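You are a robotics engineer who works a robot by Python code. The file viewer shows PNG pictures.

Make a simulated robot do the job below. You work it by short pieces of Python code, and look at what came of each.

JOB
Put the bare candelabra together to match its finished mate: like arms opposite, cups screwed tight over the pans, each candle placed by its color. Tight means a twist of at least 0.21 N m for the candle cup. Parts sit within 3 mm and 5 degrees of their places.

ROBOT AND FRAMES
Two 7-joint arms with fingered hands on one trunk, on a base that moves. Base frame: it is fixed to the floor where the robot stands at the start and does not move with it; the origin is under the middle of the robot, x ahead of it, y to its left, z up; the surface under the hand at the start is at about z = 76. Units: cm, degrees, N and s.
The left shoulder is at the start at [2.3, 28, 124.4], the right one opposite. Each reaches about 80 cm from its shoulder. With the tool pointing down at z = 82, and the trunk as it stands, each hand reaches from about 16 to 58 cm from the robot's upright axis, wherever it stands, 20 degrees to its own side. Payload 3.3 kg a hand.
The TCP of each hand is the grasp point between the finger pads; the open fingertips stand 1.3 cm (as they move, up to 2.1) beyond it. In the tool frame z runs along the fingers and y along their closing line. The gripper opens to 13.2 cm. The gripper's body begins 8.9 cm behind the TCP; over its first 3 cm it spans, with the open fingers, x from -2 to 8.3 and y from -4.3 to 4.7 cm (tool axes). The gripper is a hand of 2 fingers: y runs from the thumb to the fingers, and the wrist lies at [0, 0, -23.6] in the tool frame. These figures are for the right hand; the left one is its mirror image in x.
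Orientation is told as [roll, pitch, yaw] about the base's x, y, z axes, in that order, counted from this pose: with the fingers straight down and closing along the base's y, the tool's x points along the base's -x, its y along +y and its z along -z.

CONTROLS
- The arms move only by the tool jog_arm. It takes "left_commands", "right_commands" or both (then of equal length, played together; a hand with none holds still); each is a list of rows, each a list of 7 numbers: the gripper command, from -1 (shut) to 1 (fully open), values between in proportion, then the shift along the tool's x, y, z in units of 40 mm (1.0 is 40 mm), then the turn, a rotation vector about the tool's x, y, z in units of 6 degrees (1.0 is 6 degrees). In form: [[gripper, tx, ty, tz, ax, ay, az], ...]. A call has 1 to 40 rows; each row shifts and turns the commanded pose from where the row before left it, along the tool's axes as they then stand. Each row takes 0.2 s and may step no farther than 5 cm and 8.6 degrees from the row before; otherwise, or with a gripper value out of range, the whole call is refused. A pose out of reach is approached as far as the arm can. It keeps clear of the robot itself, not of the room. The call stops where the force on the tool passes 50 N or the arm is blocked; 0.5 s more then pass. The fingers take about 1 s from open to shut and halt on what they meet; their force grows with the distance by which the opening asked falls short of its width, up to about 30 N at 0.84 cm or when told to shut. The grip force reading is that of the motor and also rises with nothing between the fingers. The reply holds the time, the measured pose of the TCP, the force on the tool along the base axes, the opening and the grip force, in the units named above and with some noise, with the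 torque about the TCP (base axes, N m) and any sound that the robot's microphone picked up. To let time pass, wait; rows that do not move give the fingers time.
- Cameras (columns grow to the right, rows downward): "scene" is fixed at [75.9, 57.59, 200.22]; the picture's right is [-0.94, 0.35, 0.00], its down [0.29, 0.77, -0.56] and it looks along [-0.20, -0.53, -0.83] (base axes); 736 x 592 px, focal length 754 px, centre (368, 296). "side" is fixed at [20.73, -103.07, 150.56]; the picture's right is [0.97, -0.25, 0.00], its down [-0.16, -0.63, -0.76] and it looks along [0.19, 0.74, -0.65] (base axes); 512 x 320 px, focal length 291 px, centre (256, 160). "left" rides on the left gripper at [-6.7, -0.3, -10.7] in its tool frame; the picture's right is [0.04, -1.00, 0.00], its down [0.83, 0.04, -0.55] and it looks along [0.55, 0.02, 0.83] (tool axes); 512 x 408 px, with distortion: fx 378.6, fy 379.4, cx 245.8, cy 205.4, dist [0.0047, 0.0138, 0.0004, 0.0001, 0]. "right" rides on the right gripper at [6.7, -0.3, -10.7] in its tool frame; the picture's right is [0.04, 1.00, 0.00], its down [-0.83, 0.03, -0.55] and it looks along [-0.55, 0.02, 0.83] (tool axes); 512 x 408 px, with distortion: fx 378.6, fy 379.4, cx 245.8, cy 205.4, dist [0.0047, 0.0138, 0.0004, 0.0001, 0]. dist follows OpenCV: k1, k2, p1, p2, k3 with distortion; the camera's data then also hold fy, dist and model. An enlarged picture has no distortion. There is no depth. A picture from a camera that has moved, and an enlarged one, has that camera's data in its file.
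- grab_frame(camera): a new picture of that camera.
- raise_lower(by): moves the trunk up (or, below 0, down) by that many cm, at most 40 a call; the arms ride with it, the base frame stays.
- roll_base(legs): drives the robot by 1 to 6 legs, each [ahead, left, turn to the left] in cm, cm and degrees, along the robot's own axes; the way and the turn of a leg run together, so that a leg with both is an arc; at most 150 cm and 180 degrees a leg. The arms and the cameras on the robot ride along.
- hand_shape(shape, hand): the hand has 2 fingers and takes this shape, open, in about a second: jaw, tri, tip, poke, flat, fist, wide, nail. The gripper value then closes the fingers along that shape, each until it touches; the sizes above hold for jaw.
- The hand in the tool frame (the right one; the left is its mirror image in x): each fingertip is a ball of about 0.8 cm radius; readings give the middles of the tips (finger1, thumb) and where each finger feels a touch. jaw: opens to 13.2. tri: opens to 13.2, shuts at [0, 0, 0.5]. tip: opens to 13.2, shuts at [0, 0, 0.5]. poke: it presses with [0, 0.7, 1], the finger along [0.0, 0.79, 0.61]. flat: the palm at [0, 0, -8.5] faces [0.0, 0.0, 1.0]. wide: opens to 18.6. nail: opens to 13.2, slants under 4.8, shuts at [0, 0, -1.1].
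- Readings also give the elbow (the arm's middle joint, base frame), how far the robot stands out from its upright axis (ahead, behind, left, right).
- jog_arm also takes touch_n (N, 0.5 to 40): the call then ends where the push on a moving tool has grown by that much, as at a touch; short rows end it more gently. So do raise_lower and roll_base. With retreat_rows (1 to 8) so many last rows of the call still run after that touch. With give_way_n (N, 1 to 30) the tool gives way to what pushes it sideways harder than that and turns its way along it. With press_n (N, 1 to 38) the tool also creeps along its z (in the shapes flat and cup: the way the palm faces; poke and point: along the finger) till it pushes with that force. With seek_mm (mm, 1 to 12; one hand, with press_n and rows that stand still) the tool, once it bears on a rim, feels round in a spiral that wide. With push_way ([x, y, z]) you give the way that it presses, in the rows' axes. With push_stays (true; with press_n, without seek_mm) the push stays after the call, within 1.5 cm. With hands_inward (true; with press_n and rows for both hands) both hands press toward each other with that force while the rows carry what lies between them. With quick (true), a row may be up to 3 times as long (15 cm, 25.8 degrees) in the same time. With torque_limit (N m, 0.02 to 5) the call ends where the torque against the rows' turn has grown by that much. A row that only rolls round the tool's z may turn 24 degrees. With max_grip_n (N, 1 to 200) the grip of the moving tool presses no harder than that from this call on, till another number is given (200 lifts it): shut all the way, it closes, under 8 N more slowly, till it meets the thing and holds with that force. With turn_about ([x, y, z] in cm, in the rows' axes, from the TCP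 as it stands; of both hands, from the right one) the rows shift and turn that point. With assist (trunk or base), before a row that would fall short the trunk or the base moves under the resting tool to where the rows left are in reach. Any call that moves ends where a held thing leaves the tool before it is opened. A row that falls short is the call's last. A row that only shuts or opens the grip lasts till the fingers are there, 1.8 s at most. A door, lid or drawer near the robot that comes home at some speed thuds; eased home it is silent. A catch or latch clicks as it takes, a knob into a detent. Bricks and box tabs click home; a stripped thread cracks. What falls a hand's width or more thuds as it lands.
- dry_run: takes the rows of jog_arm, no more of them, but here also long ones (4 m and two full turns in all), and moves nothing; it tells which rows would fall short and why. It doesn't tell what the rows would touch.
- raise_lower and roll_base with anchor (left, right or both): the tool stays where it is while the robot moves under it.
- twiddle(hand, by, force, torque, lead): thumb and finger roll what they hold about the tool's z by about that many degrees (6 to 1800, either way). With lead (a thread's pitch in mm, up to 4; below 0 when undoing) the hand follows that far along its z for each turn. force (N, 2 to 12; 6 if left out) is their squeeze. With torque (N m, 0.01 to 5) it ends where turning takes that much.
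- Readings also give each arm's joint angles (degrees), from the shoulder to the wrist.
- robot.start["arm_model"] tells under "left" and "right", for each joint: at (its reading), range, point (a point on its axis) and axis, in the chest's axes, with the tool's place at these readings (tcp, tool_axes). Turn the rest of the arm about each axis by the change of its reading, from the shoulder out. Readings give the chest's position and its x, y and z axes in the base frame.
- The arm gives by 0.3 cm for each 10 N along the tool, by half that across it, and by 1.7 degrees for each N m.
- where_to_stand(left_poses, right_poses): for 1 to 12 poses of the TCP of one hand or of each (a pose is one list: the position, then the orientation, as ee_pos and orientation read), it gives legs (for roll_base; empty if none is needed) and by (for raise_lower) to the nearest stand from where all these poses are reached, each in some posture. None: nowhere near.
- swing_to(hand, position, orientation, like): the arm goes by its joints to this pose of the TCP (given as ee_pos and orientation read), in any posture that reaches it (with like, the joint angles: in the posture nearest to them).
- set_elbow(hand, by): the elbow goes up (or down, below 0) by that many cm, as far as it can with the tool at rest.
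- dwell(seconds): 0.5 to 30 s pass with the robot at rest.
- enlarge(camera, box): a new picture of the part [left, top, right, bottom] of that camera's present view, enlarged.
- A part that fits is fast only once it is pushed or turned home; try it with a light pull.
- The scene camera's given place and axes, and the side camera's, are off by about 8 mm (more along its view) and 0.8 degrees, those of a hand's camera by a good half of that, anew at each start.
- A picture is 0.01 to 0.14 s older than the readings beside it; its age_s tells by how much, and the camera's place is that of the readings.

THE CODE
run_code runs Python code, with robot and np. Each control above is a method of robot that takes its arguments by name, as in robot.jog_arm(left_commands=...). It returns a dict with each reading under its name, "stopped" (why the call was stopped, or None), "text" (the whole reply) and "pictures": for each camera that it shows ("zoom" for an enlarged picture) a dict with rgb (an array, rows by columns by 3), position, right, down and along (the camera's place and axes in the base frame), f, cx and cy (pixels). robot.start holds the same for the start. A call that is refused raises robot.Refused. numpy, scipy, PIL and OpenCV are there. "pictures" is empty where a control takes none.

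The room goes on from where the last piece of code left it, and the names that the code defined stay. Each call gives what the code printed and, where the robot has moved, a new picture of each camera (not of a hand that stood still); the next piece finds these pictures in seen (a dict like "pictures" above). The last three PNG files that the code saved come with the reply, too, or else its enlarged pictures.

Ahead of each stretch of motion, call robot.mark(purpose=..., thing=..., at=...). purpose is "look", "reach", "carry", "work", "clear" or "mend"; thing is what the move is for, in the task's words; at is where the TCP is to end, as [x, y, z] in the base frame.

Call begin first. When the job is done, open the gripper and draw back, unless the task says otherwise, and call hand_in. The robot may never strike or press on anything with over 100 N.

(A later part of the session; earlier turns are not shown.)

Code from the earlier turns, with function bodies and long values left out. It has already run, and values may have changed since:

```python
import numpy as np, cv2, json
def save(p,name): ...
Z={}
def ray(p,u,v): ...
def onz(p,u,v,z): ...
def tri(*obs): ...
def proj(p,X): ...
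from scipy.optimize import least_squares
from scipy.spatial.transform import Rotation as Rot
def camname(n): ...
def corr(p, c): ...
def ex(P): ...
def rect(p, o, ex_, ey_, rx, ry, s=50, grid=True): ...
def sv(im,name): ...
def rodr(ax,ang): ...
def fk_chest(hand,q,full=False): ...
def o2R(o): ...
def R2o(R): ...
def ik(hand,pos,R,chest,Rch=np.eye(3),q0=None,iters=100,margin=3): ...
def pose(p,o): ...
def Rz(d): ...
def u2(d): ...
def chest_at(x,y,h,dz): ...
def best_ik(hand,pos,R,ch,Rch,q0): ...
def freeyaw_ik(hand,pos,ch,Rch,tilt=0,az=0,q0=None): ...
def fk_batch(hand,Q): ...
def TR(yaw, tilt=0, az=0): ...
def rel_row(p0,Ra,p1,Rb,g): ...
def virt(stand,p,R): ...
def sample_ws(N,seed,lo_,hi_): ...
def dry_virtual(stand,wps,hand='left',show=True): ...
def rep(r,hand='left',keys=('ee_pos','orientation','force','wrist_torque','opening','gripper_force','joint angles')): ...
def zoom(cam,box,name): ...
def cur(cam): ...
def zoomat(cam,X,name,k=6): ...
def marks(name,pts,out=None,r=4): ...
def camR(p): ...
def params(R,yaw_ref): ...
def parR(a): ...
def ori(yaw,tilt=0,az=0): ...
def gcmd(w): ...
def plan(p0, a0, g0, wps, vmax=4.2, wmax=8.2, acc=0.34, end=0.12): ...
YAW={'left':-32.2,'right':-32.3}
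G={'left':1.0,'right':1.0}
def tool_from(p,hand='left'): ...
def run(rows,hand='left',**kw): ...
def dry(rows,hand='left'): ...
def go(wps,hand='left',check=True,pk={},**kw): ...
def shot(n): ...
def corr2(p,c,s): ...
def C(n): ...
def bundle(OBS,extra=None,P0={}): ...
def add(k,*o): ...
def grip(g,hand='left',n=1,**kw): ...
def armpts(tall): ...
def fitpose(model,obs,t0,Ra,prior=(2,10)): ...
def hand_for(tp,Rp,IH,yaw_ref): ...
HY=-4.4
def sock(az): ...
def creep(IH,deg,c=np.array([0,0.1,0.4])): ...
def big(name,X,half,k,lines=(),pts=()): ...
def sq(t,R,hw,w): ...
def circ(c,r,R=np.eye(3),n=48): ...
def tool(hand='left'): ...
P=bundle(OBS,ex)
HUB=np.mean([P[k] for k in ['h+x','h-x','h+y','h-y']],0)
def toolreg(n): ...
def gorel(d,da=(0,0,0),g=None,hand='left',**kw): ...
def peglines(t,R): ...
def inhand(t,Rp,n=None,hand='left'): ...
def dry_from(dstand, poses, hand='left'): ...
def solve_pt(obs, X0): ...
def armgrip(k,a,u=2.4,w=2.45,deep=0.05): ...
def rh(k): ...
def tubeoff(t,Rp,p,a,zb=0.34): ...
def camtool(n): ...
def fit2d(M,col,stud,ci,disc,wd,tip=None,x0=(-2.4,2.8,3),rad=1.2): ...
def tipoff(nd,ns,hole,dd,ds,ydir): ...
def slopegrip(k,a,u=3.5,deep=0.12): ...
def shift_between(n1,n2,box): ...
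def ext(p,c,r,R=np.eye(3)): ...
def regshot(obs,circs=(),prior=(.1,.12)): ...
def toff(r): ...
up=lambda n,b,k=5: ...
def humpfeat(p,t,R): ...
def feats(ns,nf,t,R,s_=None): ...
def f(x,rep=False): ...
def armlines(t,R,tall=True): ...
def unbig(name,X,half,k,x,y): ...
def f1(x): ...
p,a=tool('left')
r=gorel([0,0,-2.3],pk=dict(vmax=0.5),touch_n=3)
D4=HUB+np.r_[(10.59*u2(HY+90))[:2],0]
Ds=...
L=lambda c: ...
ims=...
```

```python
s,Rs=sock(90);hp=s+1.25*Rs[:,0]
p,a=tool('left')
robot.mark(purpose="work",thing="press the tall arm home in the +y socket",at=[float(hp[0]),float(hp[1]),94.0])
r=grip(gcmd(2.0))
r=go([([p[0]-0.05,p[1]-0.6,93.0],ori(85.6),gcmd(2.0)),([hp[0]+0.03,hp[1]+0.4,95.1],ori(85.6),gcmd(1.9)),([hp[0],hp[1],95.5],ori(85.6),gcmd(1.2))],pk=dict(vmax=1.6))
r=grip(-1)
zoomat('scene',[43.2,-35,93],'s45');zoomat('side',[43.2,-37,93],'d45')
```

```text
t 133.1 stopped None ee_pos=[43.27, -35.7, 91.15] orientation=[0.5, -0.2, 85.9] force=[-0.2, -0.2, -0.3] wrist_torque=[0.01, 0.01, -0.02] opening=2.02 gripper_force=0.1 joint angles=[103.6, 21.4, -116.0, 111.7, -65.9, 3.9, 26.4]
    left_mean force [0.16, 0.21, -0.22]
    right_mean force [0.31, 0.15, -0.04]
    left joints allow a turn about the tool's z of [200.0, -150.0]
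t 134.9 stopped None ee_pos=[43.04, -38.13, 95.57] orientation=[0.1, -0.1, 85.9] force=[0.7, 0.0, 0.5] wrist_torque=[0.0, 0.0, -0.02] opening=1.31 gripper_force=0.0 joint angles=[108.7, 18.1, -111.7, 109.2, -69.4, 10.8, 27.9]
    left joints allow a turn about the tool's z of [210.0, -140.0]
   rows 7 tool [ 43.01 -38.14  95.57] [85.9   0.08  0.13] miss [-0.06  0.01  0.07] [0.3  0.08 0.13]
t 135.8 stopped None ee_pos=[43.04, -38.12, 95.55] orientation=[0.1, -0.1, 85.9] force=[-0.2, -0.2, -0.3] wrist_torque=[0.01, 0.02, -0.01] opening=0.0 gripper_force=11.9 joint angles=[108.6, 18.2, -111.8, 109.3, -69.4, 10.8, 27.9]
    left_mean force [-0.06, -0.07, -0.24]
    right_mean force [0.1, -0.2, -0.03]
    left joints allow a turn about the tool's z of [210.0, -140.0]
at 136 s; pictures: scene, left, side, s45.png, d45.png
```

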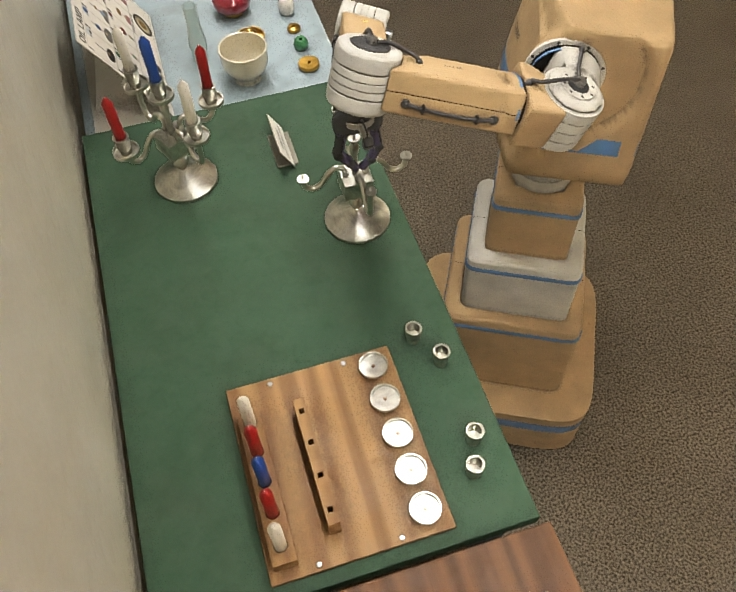

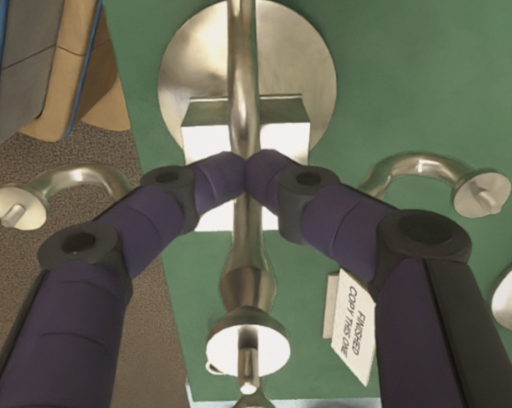

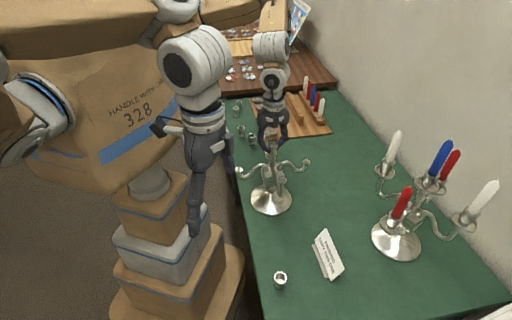

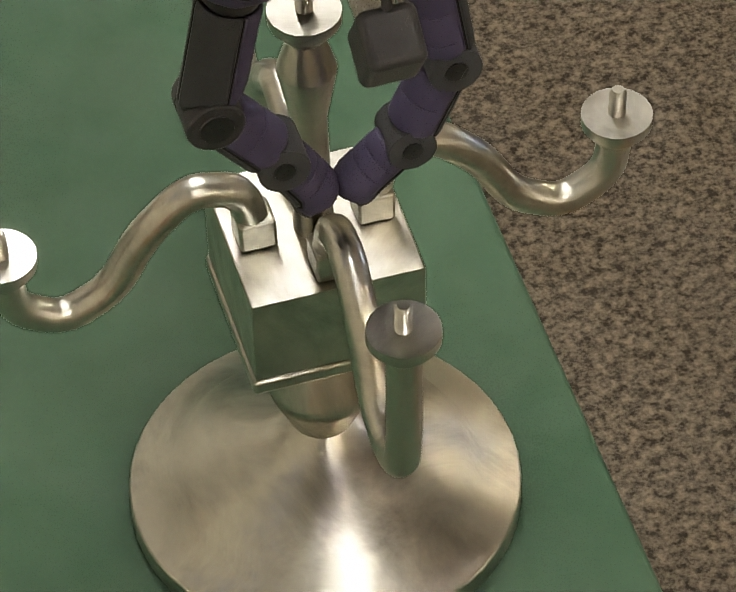

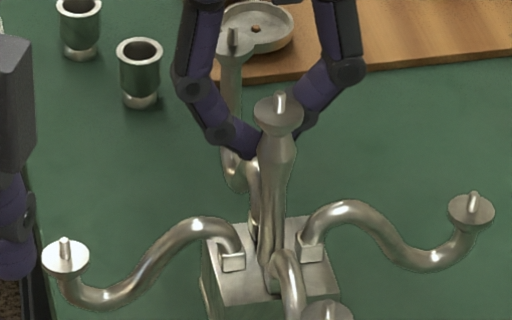

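```python
r=go([([hp[0],hp[1],93.7],ori(85.6),None)],pk=dict(vmax=0.6),touch_n=10)
zoomat('scene',[43.2,-35,93],'s46');zoomat('side',[43.2,-37,93],'d46')
ims=[big('s45',D4,60,4,L(D4)),big('s46',D4,60,4,L(D4)),big('s46',Ds['-x'],60,4,L(Ds['-x'])),big('d45',D4,40,6,L(D4)),big('d46',D4,40,6,L(D4)),big('d46',Ds['+x'],40,6,L(Ds['+x']))]
sv(np.vstack([np.hstack(ims[:3]),np.hstack(ims[3:])]),'o')
```

```text
t 138.0 stopped stopped in row 7 (left hand): the force on the tool changed by as much as was asked; the commanded pose now lies on the row's line, as far along as the tool got ee_pos=[43.0, -38.26, 93.99] orientation=[-0.1, 0.4, 85.3] force=[-1.6, -0.5, 2.1] wrist_torque=[0.0, 0.02, -0.01] opening=0.0 gripper_force=11.2 joint angles=[106.6, 18.3, -112.6, 109.0, -68.3, 8.1, 27.0]
    left_touch [[-0.41, 0.46, 1.24], [-0.39, -0.51, 1.18]]
    left joints allow a turn about the tool's z of [210.0, -150.0]
    stopped in row 7 (left hand) the force on the tool changed by as much as was asked; the commanded pose now lies on the row's line, as far along as the tool got
   rows 7 tool [ 42.98 -38.25  93.98] [85.32 -0.45 -0.04] miss [-0.08 -0.1   0.28] [-0.28 -0.45 -0.04]
at 138 s; pictures: scene, left, side, s46.png, d46.png, o.png
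```

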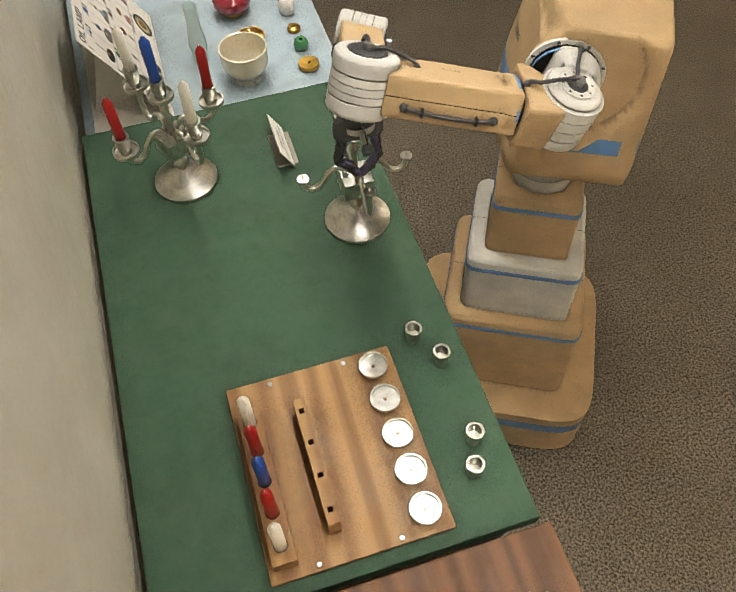

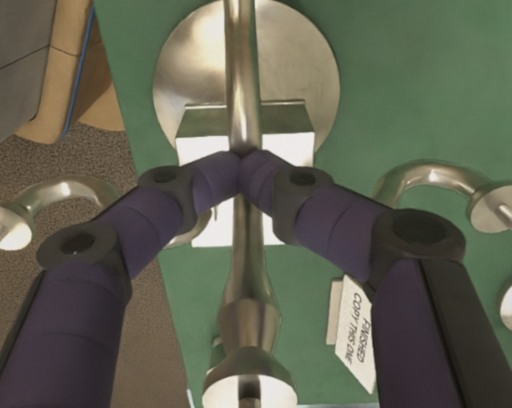

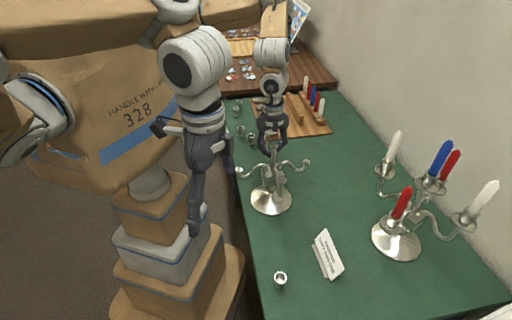

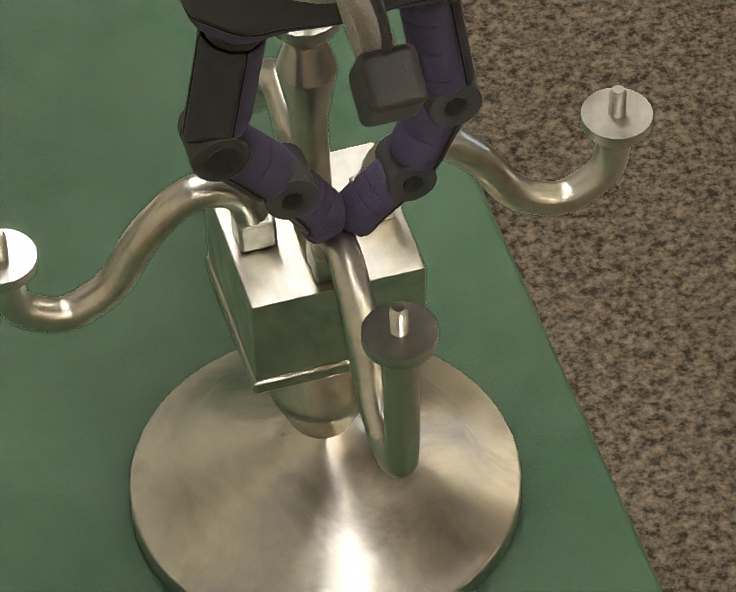

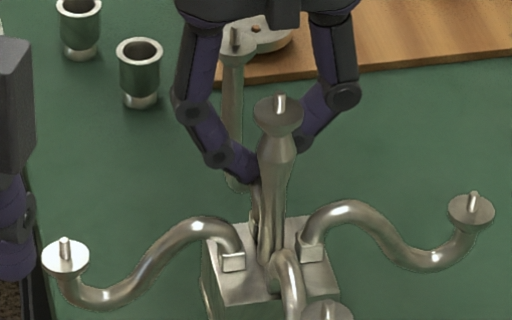

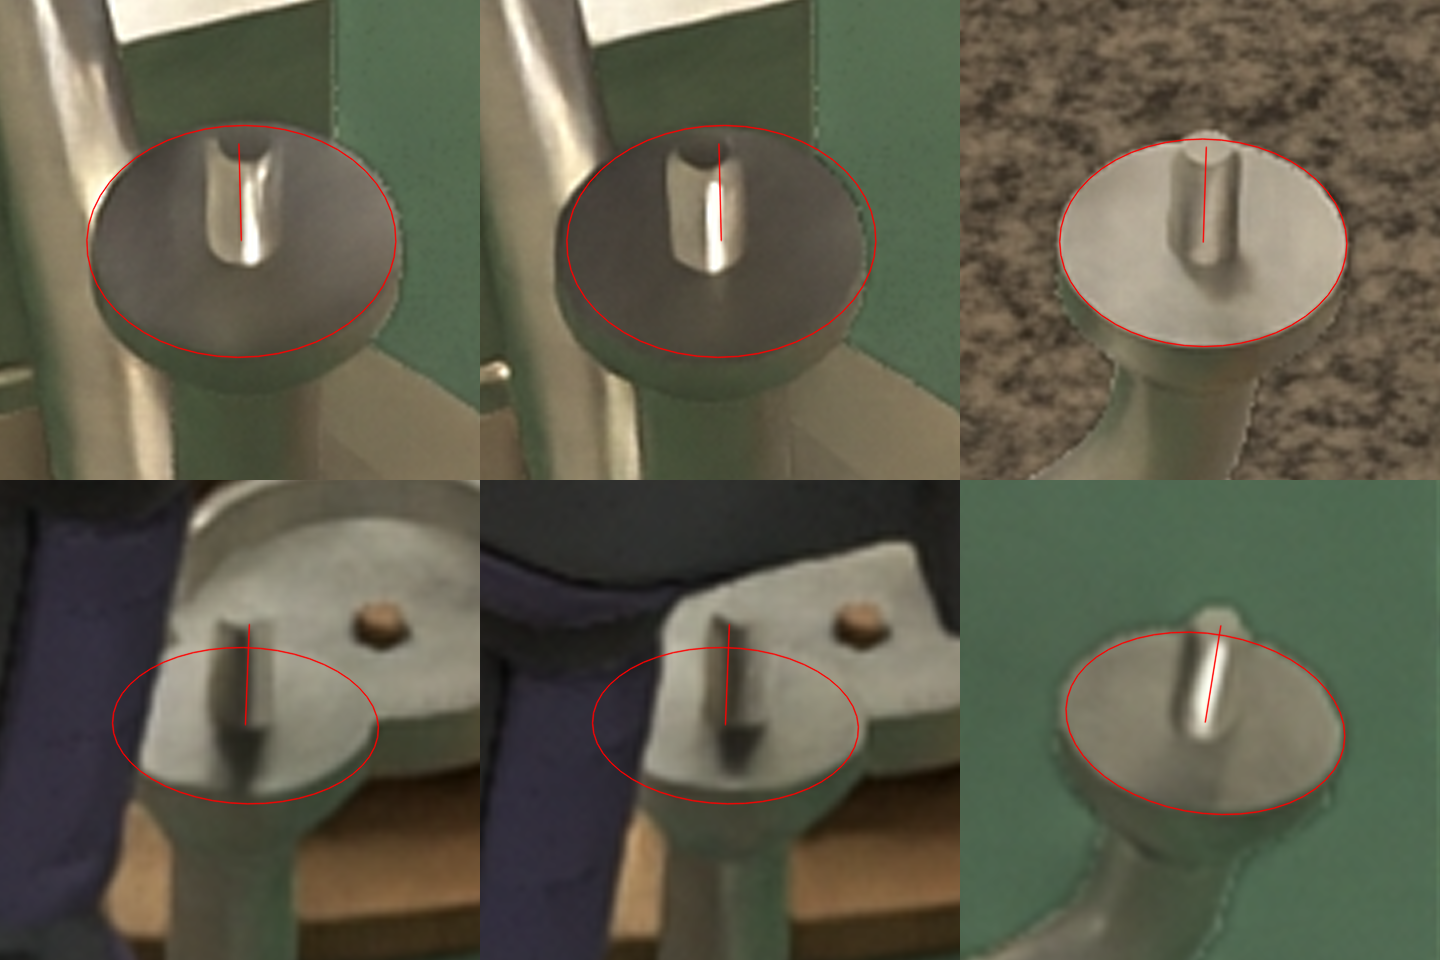

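```python
zoomat('scene',(P['pan1']+P['pan2'])/2,'s46a');zoomat('scene',(P['pan3']+P['pan4'])/2,'s46b');zoomat('scene',P['pan5'],'s46c')
print({k:v for k,v in P.items()})
```

```text
{'hub+-': array([ 45.55, -44.56,  89.91]), 'hub--': array([ 39.64, -44.11,  89.9 ]), 'hub-+': array([ 40.09, -38.18,  89.9 ]), 'hub++': array([ 45.99, -38.64,  89.9 ]), 'h+x': array([ 44.8 , -41.53,  89.9 ]), 'h-x': array([ 40.84, -41.23,  89.9 ]), 'h+y': array([ 42.98, -39.41,  89.91]), 'h-y': array([ 42.65, -43.36,  89.91]), 'stud0': array([ 42.79, -41.39, 100.64]), 'disc0': array([ 42.81, -41.37,  99.52]), 'a1tip': array([59.62,  0.36, 88.77]), 'a2tip': array([60.12,  6.34, 84.56]), 'a3tip': array([60.51, 12.32, 84.64]), 'a4tip': array([60.71, 18.26, 88.69]), 'a1disc': array([59.66,  0.37, 87.66]), 'a2disc': array([60.18,  6.39, 83.58]), 'a3disc': array([60.56, 12.38, 83.6 ]), 'a4disc': array([60.77, 18.32, 87.68]), 'scr1': array([57.86, -8.85, 77.08]), 'scr2': array([71.82, -9.69, 77.09]), 'scr3': array([59.89, 24.88, 77.08]), 'bc1': array([48.88, -9.46, 76.85]), 'bc2': array([ 79.6 , -11.46,  76.8 ]), 'bc3': array([51.17, 26.45, 76.98]), 'pan1': array([53.06, -5.73, 78.16]), 'pan2': array([53.51,  1.24, 78.16]), 'pan3': array([53.91,  8.23, 78.16]), 'pan4': array([54.37, 15.24, 78.17]), 'pan5': array([54.8 , 22.2 , 78.17]), 'cup1': array([43.59, -9.27, 80.31]), 'cup2': array([40.74, -2.85, 80.33]), 'cup3': array([41.83, 13.4 , 80.35]), 'cup4': array([44.38, 18.76, 80.34]), 'cup5': array([ 36.49, -70.55,  80.34]), 'c1wick': array([77.09, -2.54, 90.18]), 'c2wick': array([77.55,  3.17, 90.  ]), 'mW1': array([ 69.96, -56.05, 110.65]), 'mR1': array([ 84.03, -61.87, 106.66]), 'mB': array([ 74.12, -66.02, 114.3 ]), 'mR2': array([ 64.17, -70.16, 106.66]), 'mW2': array([ 78.29, -75.97, 110.7 ]),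 '5ci-': array([68.99,  0.37, 88.5 ]), '5ci+': array([68.92, -0.76, 88.45]), '5tip': array([59.34,  0.54, 93.63]), '5disc': array([59.48,  0.51, 92.52]), '5pi-': array([69.2 ,  0.06, 84.09]), 'rackhole': array([68.4 , -0.17, 81.79]), '6pi-': array([ 44.77, -43.52,  91.05]), '6pi+': array([ 45.49, -43.6 ,  91.03]), '6tip': array([ 44.3 , -53.19, 100.95]), '6disc': array([ 44.29, -53.12,  99.85])}
at 138 s; pictures: s46a.png, s46b.png, s46c.png
```

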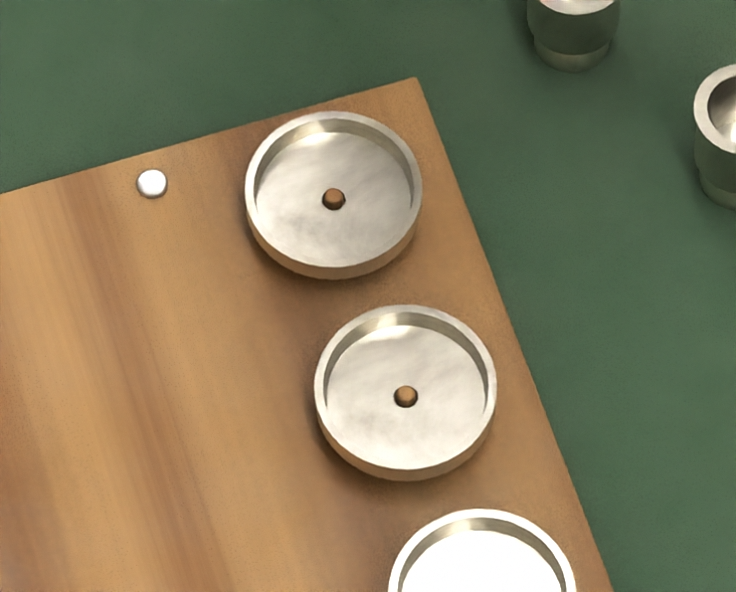

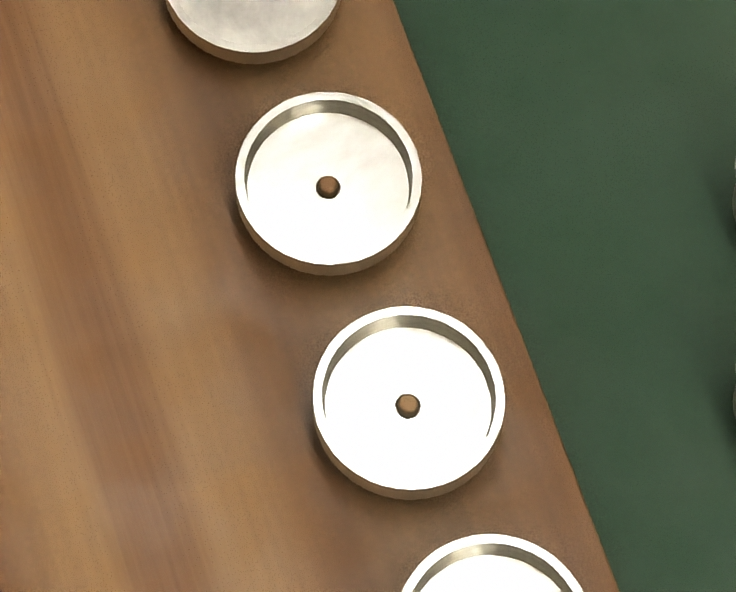

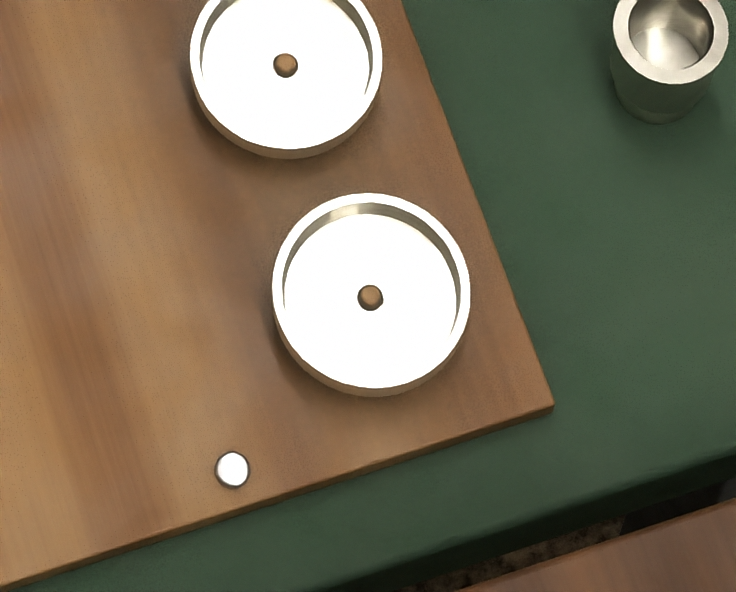

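```python
for k,n,e,bb in [('pan1','s46a',[245,422,111,267],279),('pan2','s46a',[314,497,305,470],481),('pan3','s46b',[235,422,92,265],275),('pan4','s46b',[313,505,306,490],500),('pan5','s46c',[272,470,193,389],397)]:
    p=C(n);c=P[k]
    s_=least_squares(lambda x:ext(p,[c[0],c[1],x[0]],x[1])-np.array(e)+0.0,[78.5,2.7])
    zb=least_squares(lambda x:ext(p,[c[0],c[1],x[0]],s_.x[1])[3]-bb,[77.5]).x
    s2=least_squares(lambda x:ext(p,[x[0],x[1],78.6],x[2])-np.array(e),[c[0],c[1],2.7])
    print(k,s_.x,s_.fun,zb,s2.x,s2.fun)
zoomat('side',P['mR2']-[0,0,8],'d46m');zoomat('scene',P['mR1']-[0,0,8],'s46m')
```

```text
pan1 [78.79  2.69] [-1.01 -0.79  0.15 -0.1 ] [78.01] [53.   -5.82  2.69] [-0.11  0.11  0.13 -0.13]
pan2 [78.75  2.7 ] [-1.24 -1.36 -0.07  0.07] [78.02] [53.44  1.19  2.7 ] [ 0.06 -0.06 -0.07  0.07]
pan3 [78.74  2.7 ] [-0.33 -0.64 -0.18  0.15] [78.02] [53.87  8.18  2.7 ] [ 0.15 -0.15 -0.16  0.16]
pan4 [78.87  2.7 ] [-1.49 -1.17  0.06 -0.26] [78.06] [54.29 15.16  2.7 ] [-0.16  0.16  0.17 -0.16]
pan5 [78.81  2.7 ] [-1.23 -0.58  0.21 -0.44] [78.07] [54.74 22.15  2.71] [-0.32  0.32  0.33 -0.32]
at 138 s; pictures: d46m.png, s46m.png
```

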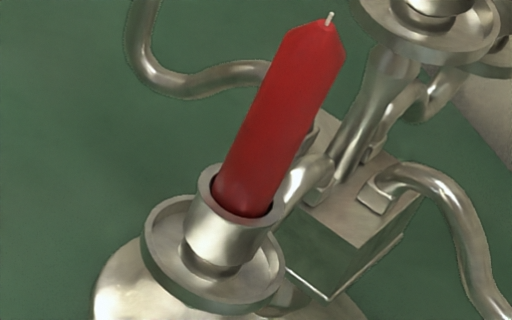

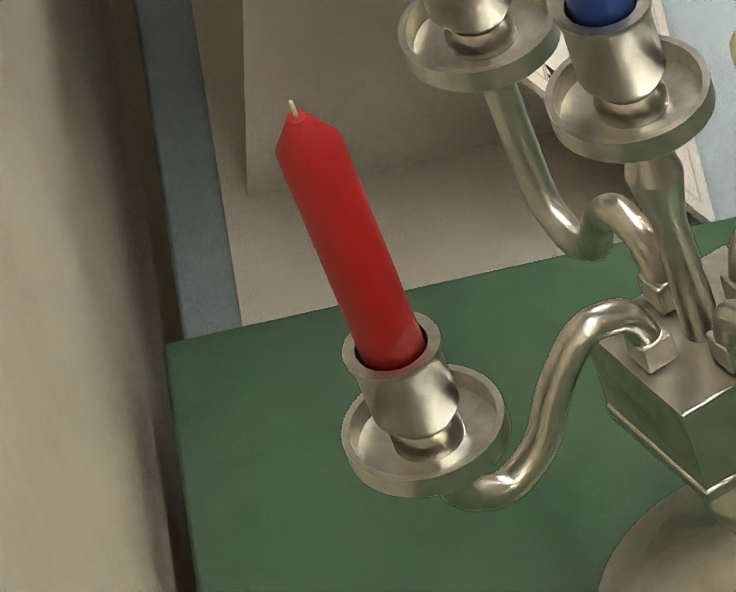

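```python
EST={}
def skew(v): return np.array([[0,-v[2],v[1]],[v[2],0,-v[0]],[-v[1],v[0],0]])
def est_reset(hand):
    p,a=tool(hand);EST[hand]=[p.copy(),a.copy(),np.diag([.12**2]*3+[np.radians(.4)**2]*3)]
def est_update(hand,verbose=True):
    p,a,Pc=EST[hand];YAW[hand]=a[0];pm,am=tool(hand)
    y=np.r_[pm-p,Rot.from_matrix(parR(am)@parR(a).T).as_rotvec()]
    Rm=np.diag([.1**2]*3+[np.radians(.4)**2]*3)
    K=Pc@np.linalg.inv(Pc+Rm);dx=K@y
    EST[hand]=[p+dx[:3],params(Rot.from_rotvec(dx[3:]).as_matrix()@parR(a),a[0]),(np.eye(6)-K)@Pc]
    if verbose: print('   measured',pm,am,'est',EST[hand][0],EST[hand][1])
    return pm,am
def mv(wps,hand='left',check=True,pk={},dryonly=False,**kw):
    # like go, but planned from the tracked commanded pose
    p0,a0,Pc=EST[hand];rows,Y=plan(p0,a0,G[hand],wps,**pk)
    if check or dryonly:
        t=dry(rows,hand)
        if 'every row' not in t: print(len(rows),'rows NOT RUN:',t);return None
        if dryonly: print(len(rows),'rows ok');return Y
    r=run(rows,hand,**kw)
    p1,a1=Y[-1,:3].copy(),Y[-1,3:6].copy();Q=np.diag([.03**2]*3+[np.radians(.05)**2]*3)
    if r['stopped']:
        YAW[hand]=(a0[0]+a1[0])/2;pm,am=tool(hand)
        ss=np.linspace(0,len(Y)-1,2000);Yi=np.array([np.interp(ss,np.arange(len(Y)),Y[:,j]) for j in range(6)]).T
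        i=np.argmin(((Yi[:,:3]-pm)**2).sum(1)/.1**2+((Yi[:,3:]-am)**2).sum(1)/.4**2)
        p1,a1=Yi[i,:3],Yi[i,3:];j=min(int(ss[i]),len(Y)-2);d=Y[j+1,:6]-Y[j,:6]
        v=np.r_[d[:3],np.radians([d[4],d[5],d[3]])];v=v/max(np.linalg.norm(d[:3])/.15,np.linalg.norm(d[3:])/.6,1e-6);Q=Q+np.outer(v,v)
    F=np.eye(6);F[:3,3:]=-skew(p1-p0)
    EST[hand]=[p1,a1,F@Pc@F.T+Q]
    pm,am=est_update(hand);print('   rows',len(rows),'miss',pm-Y[-1,:3],am-Y[-1,3:6])
    return r
def mvrel(d,da=(0,0,0),g=None,hand='left',**kw):
    p0,a0,_=EST[hand];return mv([(p0+np.asarray(d,float),a0+np.asarray(da,float),g)],hand,**kw)
est_reset('left');EST['left'][1]=np.array([85.6,0.0,0.1]);print(EST['left'][:2])
PANS=[np.r_[P['pan%d'%i][:2]+[0.02,0.0],78.85] for i in range(1,6)]
gp=PANS[0];gO=gcmd(7.4)
W=[([43.6,-37.7,95.8],ori(85.6),-1),([50.5,-32,96.5],ori(86),gcmd(1.5)),([53,-18,89],ori(86),gcmd(6)),(gp+[0,-0.8,3.2],ori(86),gO),(gp,ori(86),gO)]
Y=mv(W,dryonly=True);print(Y)
```

```text
[array([ 42.98, -38.25,  93.98]), array([85.6,  0. ,  0.1])]
14 rows ok
[[ 42.98 -38.25  93.98  85.6    0.     0.1   -1.  ]
 [ 43.24 -38.02  95.09  85.6    0.     0.04  -1.  ]
 [ 44.91 -36.77  96.11  85.65   0.     0.    -0.98]
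 [ 48.03 -34.66  96.4   85.86   0.     0.    -0.89]
 [ 50.64 -31.62  96.48  86.     0.     0.    -0.76]
 [ 51.74 -27.91  95.26  86.     0.     0.    -0.56]
 [ 52.42 -24.46  93.21  86.     0.     0.    -0.37]
 [ 52.84 -21.09  90.95  86.     0.     0.    -0.2 ]
 [ 53.   -17.63  88.8   86.     0.     0.    -0.08]
 [ 53.04 -13.94  87.06  86.     0.     0.     0.  ]
 [ 53.07 -10.32  85.36  86.     0.     0.     0.07]
 [ 53.08  -7.59  83.49  86.     0.     0.     0.11]
 [ 53.08  -6.27  81.39  86.     0.     0.     0.12]
 [ 53.08  -5.86  79.74  86.     0.     0.     0.12]
 [ 53.08  -5.73  78.85  86.     0.    -0.     0.12]]
at 138 s; pictures: scene, side
```

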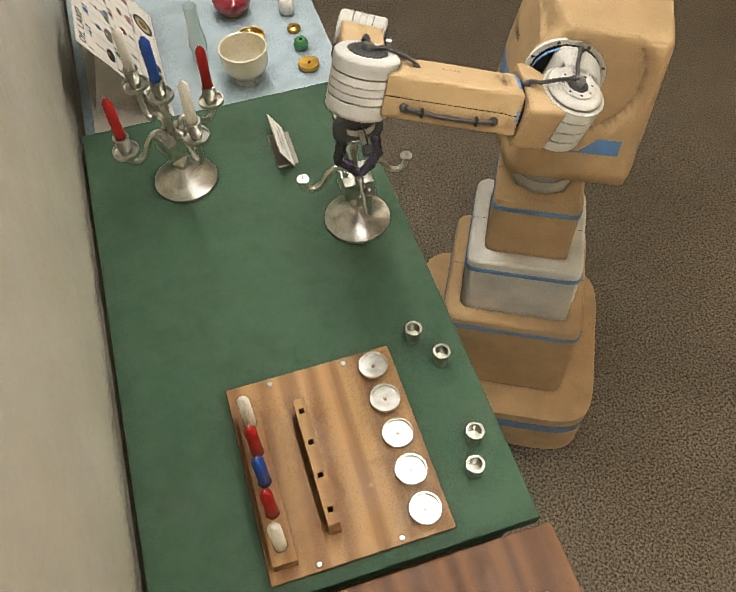

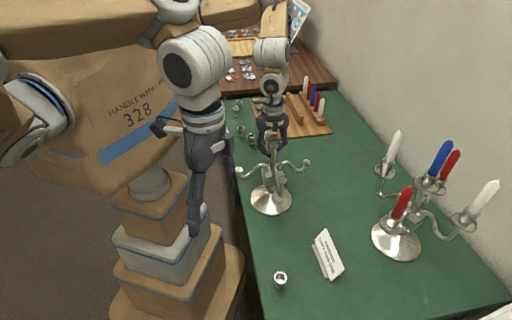

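```python
robot.mark(purpose="reach",thing="first pan",at=[float(x) for x in gp])
r=mv(W)
zoomat('scene',gp,'s47');zoomat('side',gp,'d47');Z['l47']=cur('left')
c=P['pan1']
im=big('l47',[c[0],c[1],78.8],150,2,[(circ([c[0],c[1],78.78],2.7),(255,0,0)),(circ([c[0],c[1],78.2],.36),(255,0,0))]);sv(im,'o')
```

```text
t 142.0 stopped None ee_pos=[53.29, -5.84, 78.59] orientation=[-0.1, 0.0, 85.9] force=[-0.1, 0.6, 0.7] wrist_torque=[0.01, -0.03, -0.01] opening=7.42 gripper_force=0.1 joint angles=[82.8, 73.6, -121.5, 100.2, -51.3, -8.8, -37.6]
    left joints allow a turn about the tool's z of [140.0, -210.0]
   measured [53.31 -5.8  78.62] [85.94 -0.03 -0.07] est [53.27 -5.81 78.66] [85.8  -0.21 -0.05]
   rows 14 miss [ 0.23 -0.07 -0.23] [-0.06 -0.03 -0.07]
at 142 s; pictures: scene, left, side, s47.png, d47.png, o.png
```

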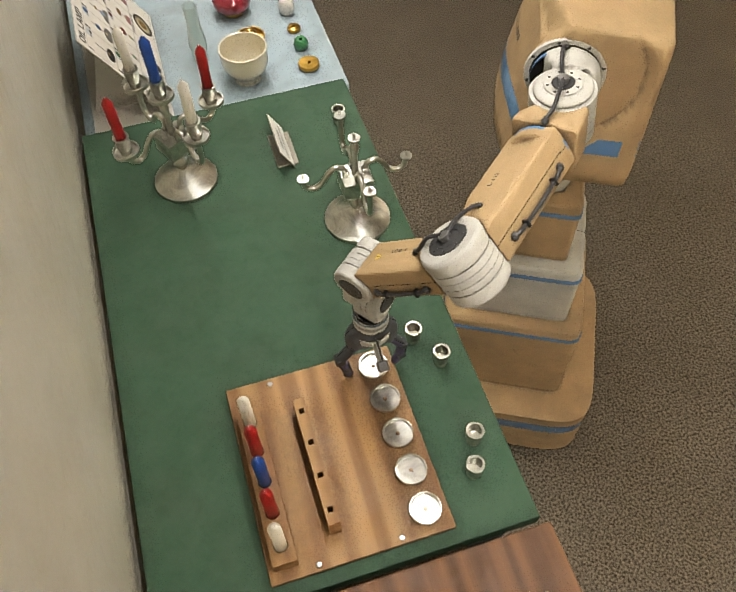

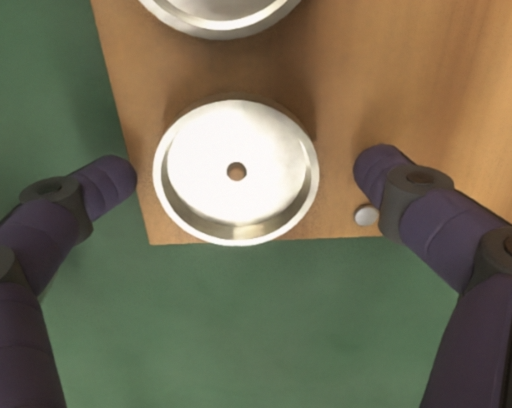

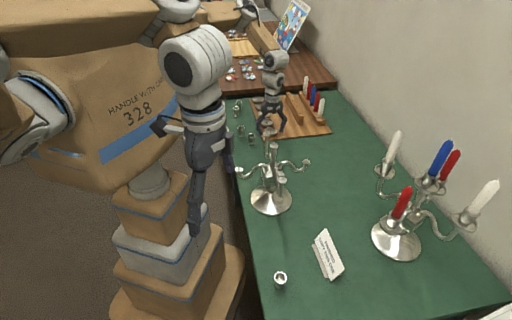

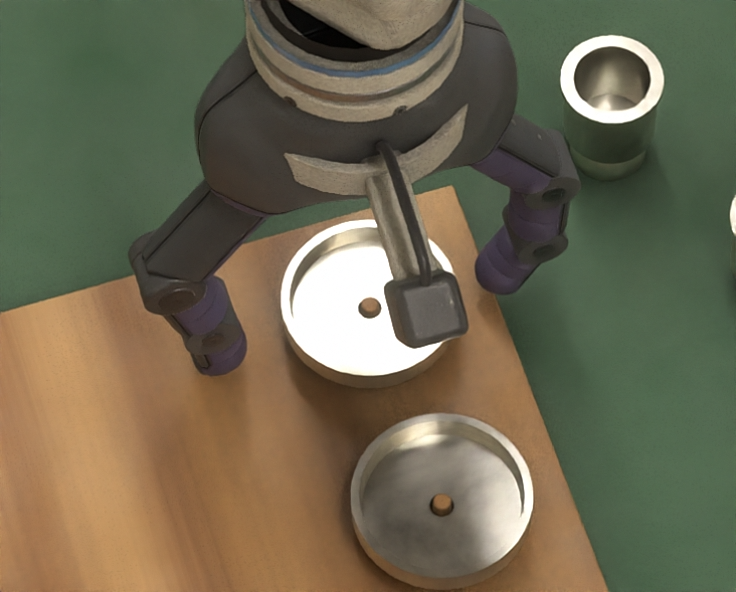

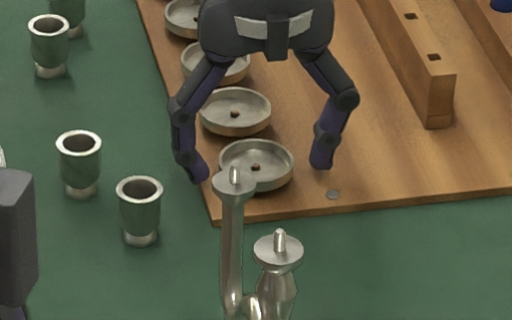

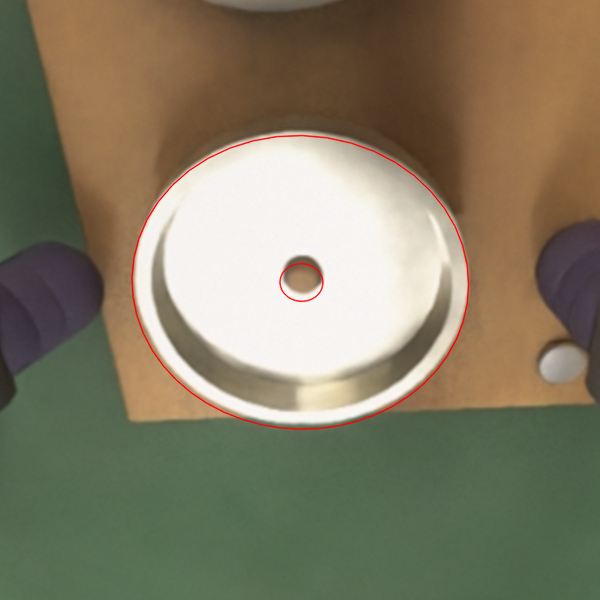

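```python
r=mv([(EST['left'][0]+[-0.26,0.1,0.2],ori(86),gcmd(6.2))],pk=dict(vmax=0.6))
r=grip(-1,max_grip_n=8);toff(r)
Z['l48']=cur('left');zoomat('scene',gp,'s48');zoomat('side',gp,'d48')
```

```text
t 143.1 stopped None ee_pos=[53.18, -5.82, 78.82] orientation=[-0.1, 0.0, 85.9] force=[-0.6, -0.4, 1.0] wrist_torque=[-0.05, 0.03, -0.02] opening=5.99 gripper_force=0.1 joint angles=[83.1, 74.1, -121.4, 101.1, -51.7, -9.1, -37.4]
    left joints allow a turn about the tool's z of [140.0, -210.0]
   measured [53.06 -5.78 78.81] [85.93 -0.07 -0.08] est [53.04 -5.74 78.84] [85.97 -0.04 -0.03]
   rows 3 miss [ 0.05 -0.07 -0.05] [-0.07 -0.07 -0.08]
t 144.2 stopped None ee_pos=[53.18, -5.82, 78.8] orientation=[-0.1, 0.1, 85.9] force=[0.5, -0.6, -0.2] wrist_torque=[0.05, 0.01, 0.01] opening=4.94 gripper_force=8.3 joint angles=[83.1, 74.1, -121.4, 101.1, -51.7, -9.1, -37.5]
    left_mean force [0.08, 0.03, -0.07]
    left_touch [[0.09, 2.69, 0.49], [-0.13, -2.68, 0.33]]
    right_mean force [-0.38, 0.13, -0.31]
    left joints allow a turn about the tool's z of [140.0, -210.0]
  touch offset x,z [-0.05 -0.01]
at 144 s; pictures: scene, left, side, s48.png, d48.png
```

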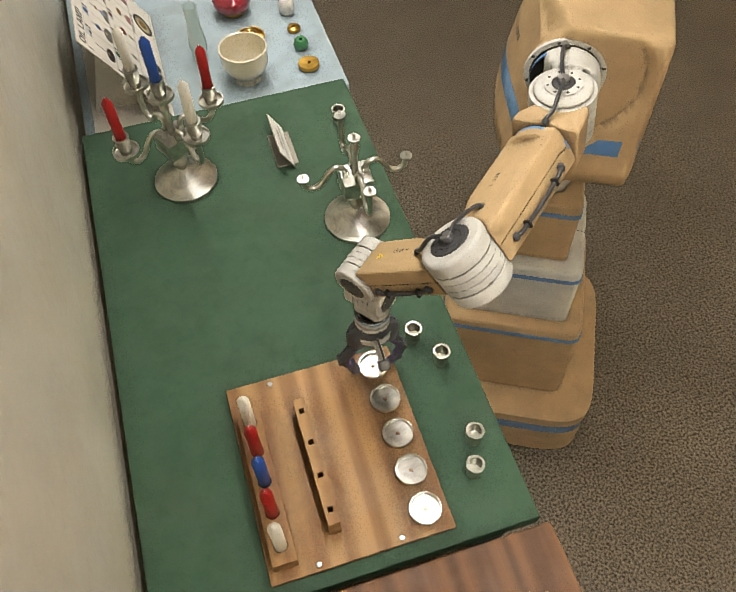

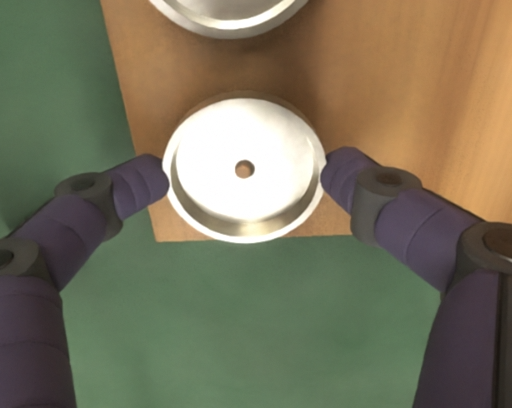

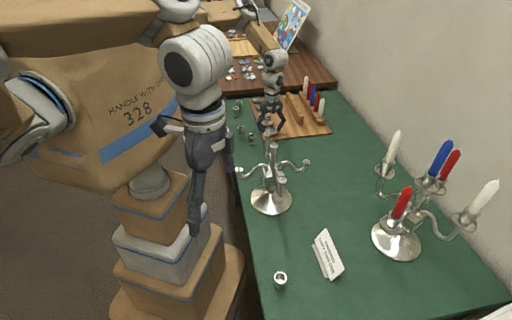

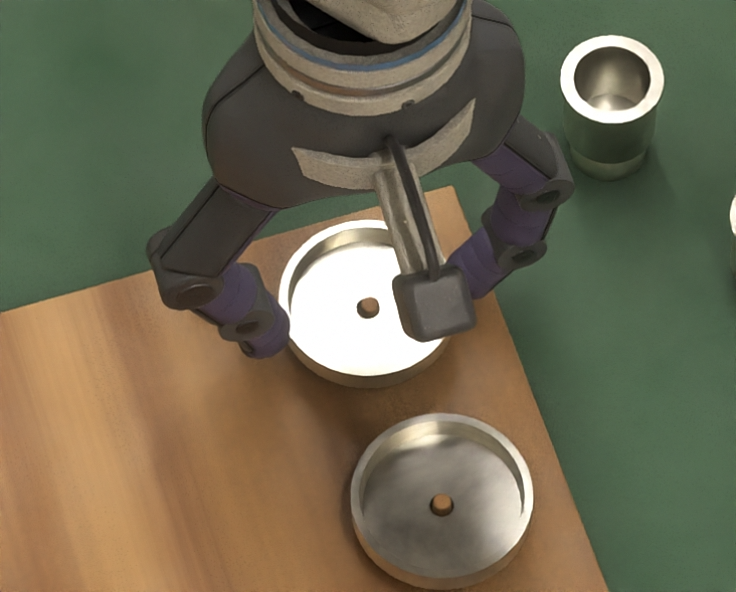

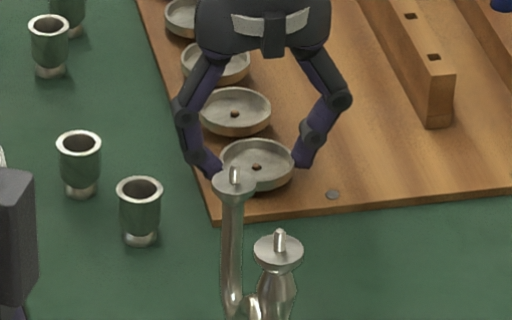

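```python
Ds['+y']=D4.copy()
zoomat('scene',[43.2,-41,95],'s48b');zoomat('side',[42.8,-41.5,96],'d48b',k=5.5)
ks=['0','-y','+y','+x','-x']
L=lambda c:[(circ(c,1.19),(255,0,0)),(circ(c+[0,0,1.1],0.22),(255,0,0))]
sv(np.vstack([np.hstack([big('s48b',Ds[k],48,3,L(Ds[k])) for k in ks]),np.hstack([big('d48b',Ds[k],36,4,L(Ds[k])) for k in ks])]),'o')
```

```text
at 144 s; pictures: s48b.png, d48b.png, o.png
```

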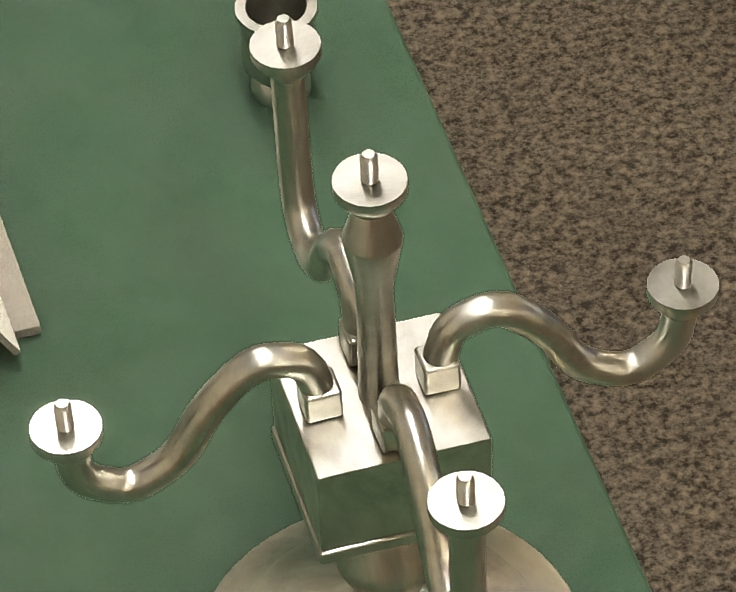

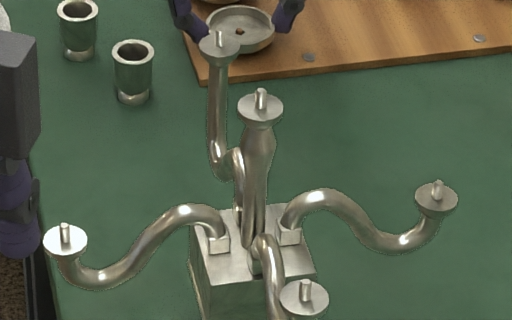

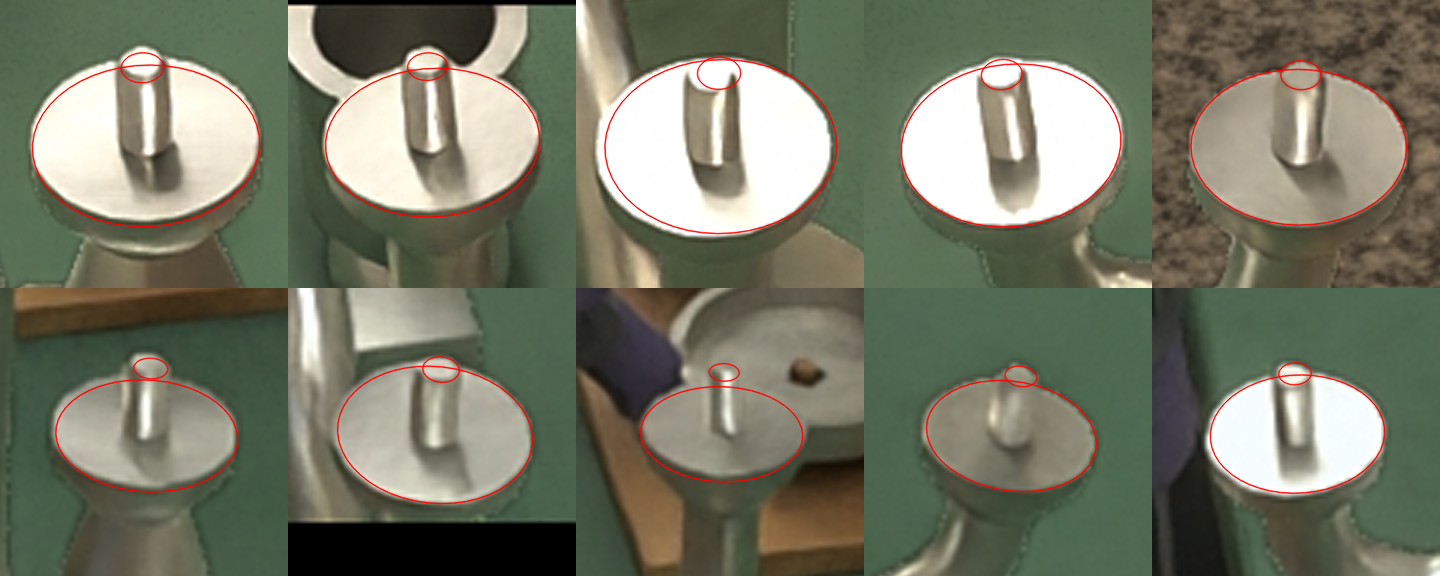

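```python
Ds['0'][2]=99.59;Ds['+y']=D4+[0.06,0.02,0.02];Ds['-y'][2]=95.97
AZ={'+x':0,'+y':90,'-x':180,'-y':270}
ON={k:set() for k in Ds};ONB={'pan':[2,3,4,5],'cup':[1,2,3,4,5],'candle':[0,1,2,3,4]}
CAND=[np.array(c) for c in [(77.1,-2.55),(77.5,3.15),(77.9,8.8),(78.3,14.4),(78.6,20)]]
def seg(a,b,r,n=6,tag=''): return [(np.asarray(a,float)*(1-t)+np.asarray(b,float)*t,r,tag) for t in np.linspace(0,1,n)]
def ring(c,R,r,tag,n=16): return [(np.asarray(c,float)+R*u2(a),r,tag) for a in np.arange(n)*360/n]
def world():
    S=seg(HUB,Ds['0']-[0,0,1.2],0.9,10,'column')+ring(HUB-[0,0,1],2.6,1.2,'hub')
    for k,d in Ds.items():
        S+=ring(d-[0,0,.25],0.9,0.35,'disc'+k,8)+seg(d,d+[0,0,.8],0.32,3,'stud'+k)
        if k!='0':
            e=u2(HY+AZ[k]);q=lambda r_,z:np.r_[(HUB+r_*e)[:2],z]
            S+=seg(q(2,91),q(3.3,92.3),.6,3,'arm'+k)+seg(q(3.3,92.3),q(5,91.8),.6,3,'arm'+k)+seg(q(5,91.8),q(8.3,88.2),.6,6,'arm'+k)+seg(q(8.3,88.2),q(10.6,89.5),.6,4,'arm'+k)+seg(q(10.6,89.5),d-[0,0,1],.65,6,'arm'+k)
        if 'pan' in ON[k]: S+=ring(d+[0,0,.4],2.3,.45,'pan'+k,24)
        if 'cup' in ON[k]: S+=seg(d+[0,0,1.6],d+[0,0,3],1.5,3,'cup'+k)+ring(d+[0,0,4.0],1.2,.35,'cup'+k)
        if 'candle' in ON[k]: S+=seg(d+[0,0,4],d+[0,0,13.6],1.05,14,'candle'+k)
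    for i in ONB['pan']: S+=ring(np.r_[P['pan%d'%i][:2],78.4],2.3,.45,'bpan%d'%i)
    for i in ONB['cup']: c=P['cup%d'%i];S+=seg(c-[0,0,2.6],c-[0,0,1.3],1.5,2,'bcup%d'%i)+ring(c-[0,0,.3],1.2,.35,'bcup%d'%i)
    for i in ONB['candle']: S+=seg(np.r_[CAND[i],80],np.r_[CAND[i],89.1],1.05,12,'bcandle%d'%i)
    S+=seg([68.3,-2,80.6],[69.7,20,80.6],1.6,20,'rack')
    for k in ['mW1','mR1','mB','mR2','mW2']: S+=seg(P[k]-[0,0,1],P[k]-[0,0,12],1.5,8,k)+[(P[k]-[0,0,14],2.8,k)]
    S+=seg([50,-60,79],[48,-68,79],3,4,'sign')
    return np.array([s[0] for s in S]),np.array([s[1] for s in S]),[s[2] for s in S]
def handS(w,hand='left',held=None):
    S=[];sx=-1 if hand=='left' else 1
    for s in (1,-1):
        t=np.array([0,s*(w/2+.8),.45]);dj=np.array([0,s*(2.6+w*0.33),-1.3]);kn=np.array([0,s*(4.3+.19*w),-4.2]);b=np.array([0,s*3.3,-8.5])
        S+=[(t,.85,'tip')]+seg((t+dj)/2,dj,1.15,2,'distal')+seg(dj,kn,1.3,4,'mid')+seg(kn,b,1.35,4,'prox')
    for y in (-2.5,0,2.5): S+=[(np.array([0,y,-10.9]),2.4,'palm')]
    S+=seg([sx*3,0,-11.5],[sx*6.7,-.3,-10.9],1.8,3,'camera')+seg([0,0,-15],[0,0,-24],4.8,4,'wrist')
    if held=='pan': S+=[(np.array([2.3*np.cos(a),2.3*np.sin(a),.4]),.45,'held') for a in np.arange(16)*np.pi/8]+[(np.array([0,0,.4]),.4,'held')]
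    elif held is not None: S+=held
    return np.array([s[0] for s in S]),np.array([s[1] for s in S]),[s[2] for s in S]
def clear(Y,hand='left',held=None,w=None,skip=(),n=4):
    A,ra,ta=world();m=np.array([not any(t.startswith(s) for s in skip) for t in ta]);A,ra,ta=A[m],ra[m],[t for t,k in zip(ta,m) if k]
    out={}
    for s in np.linspace(0,len(Y)-1,4*len(Y)):
        y=np.array([np.interp(s,np.arange(len(Y)),Y[:,j]) for j in range(7)])
        B,rb,tb=handS(w if w is not None else (y[6]+1)*6.6,hand,held);B=y[:3]+B@parR(y[3:6]).T
        Dm=np.linalg.norm(B[:,None]-A[None],axis=2)-rb[:,None]-ra[None]
        for j in np.argsort(Dm.min(0))[:25]:
            i=Dm[:,j].argmin()
            if ta[j] not in out or Dm[i,j]<out[ta[j]][0]: out[ta[j]]=(round(float(Dm[i,j]),2),tb[i],round(float(s),1))
    print('   clearance',sorted(out.items(),key=lambda kv:kv[1][0])[:n])
print(parR(ori(0)))
p0=EST['left'][0];hv=Ds['-y']+[0,0,2.3]
W=[(p0+[0,-0.1,1.5],ori(86),None),([53,-18,89],ori(86),None),([52,-31,99.5],ori(86),None),([49,-43,102.5],ori(86),None),(hv+[0.9,0.9,2.2],ori(86),None),(hv,ori(86),None)]
Y=mv(W,dryonly=True,pk=dict(vmax=3.6));clear(Y,held='pan',w=5)
```

```text
[[-1.  0.  0.]
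 [ 0.  1.  0.]
 [ 0.  0. -1.]]
20 rows ok
   clearance [('stud-y', (0.38, 'held', 20.0)), ('bpan2', (1.51, 'held', 0.0)), ('disc-y', (1.58, 'held', 20.0)), ('arm-y', (1.85, 'held', 20.0))]
at 144 s; pictures: scene, side
```

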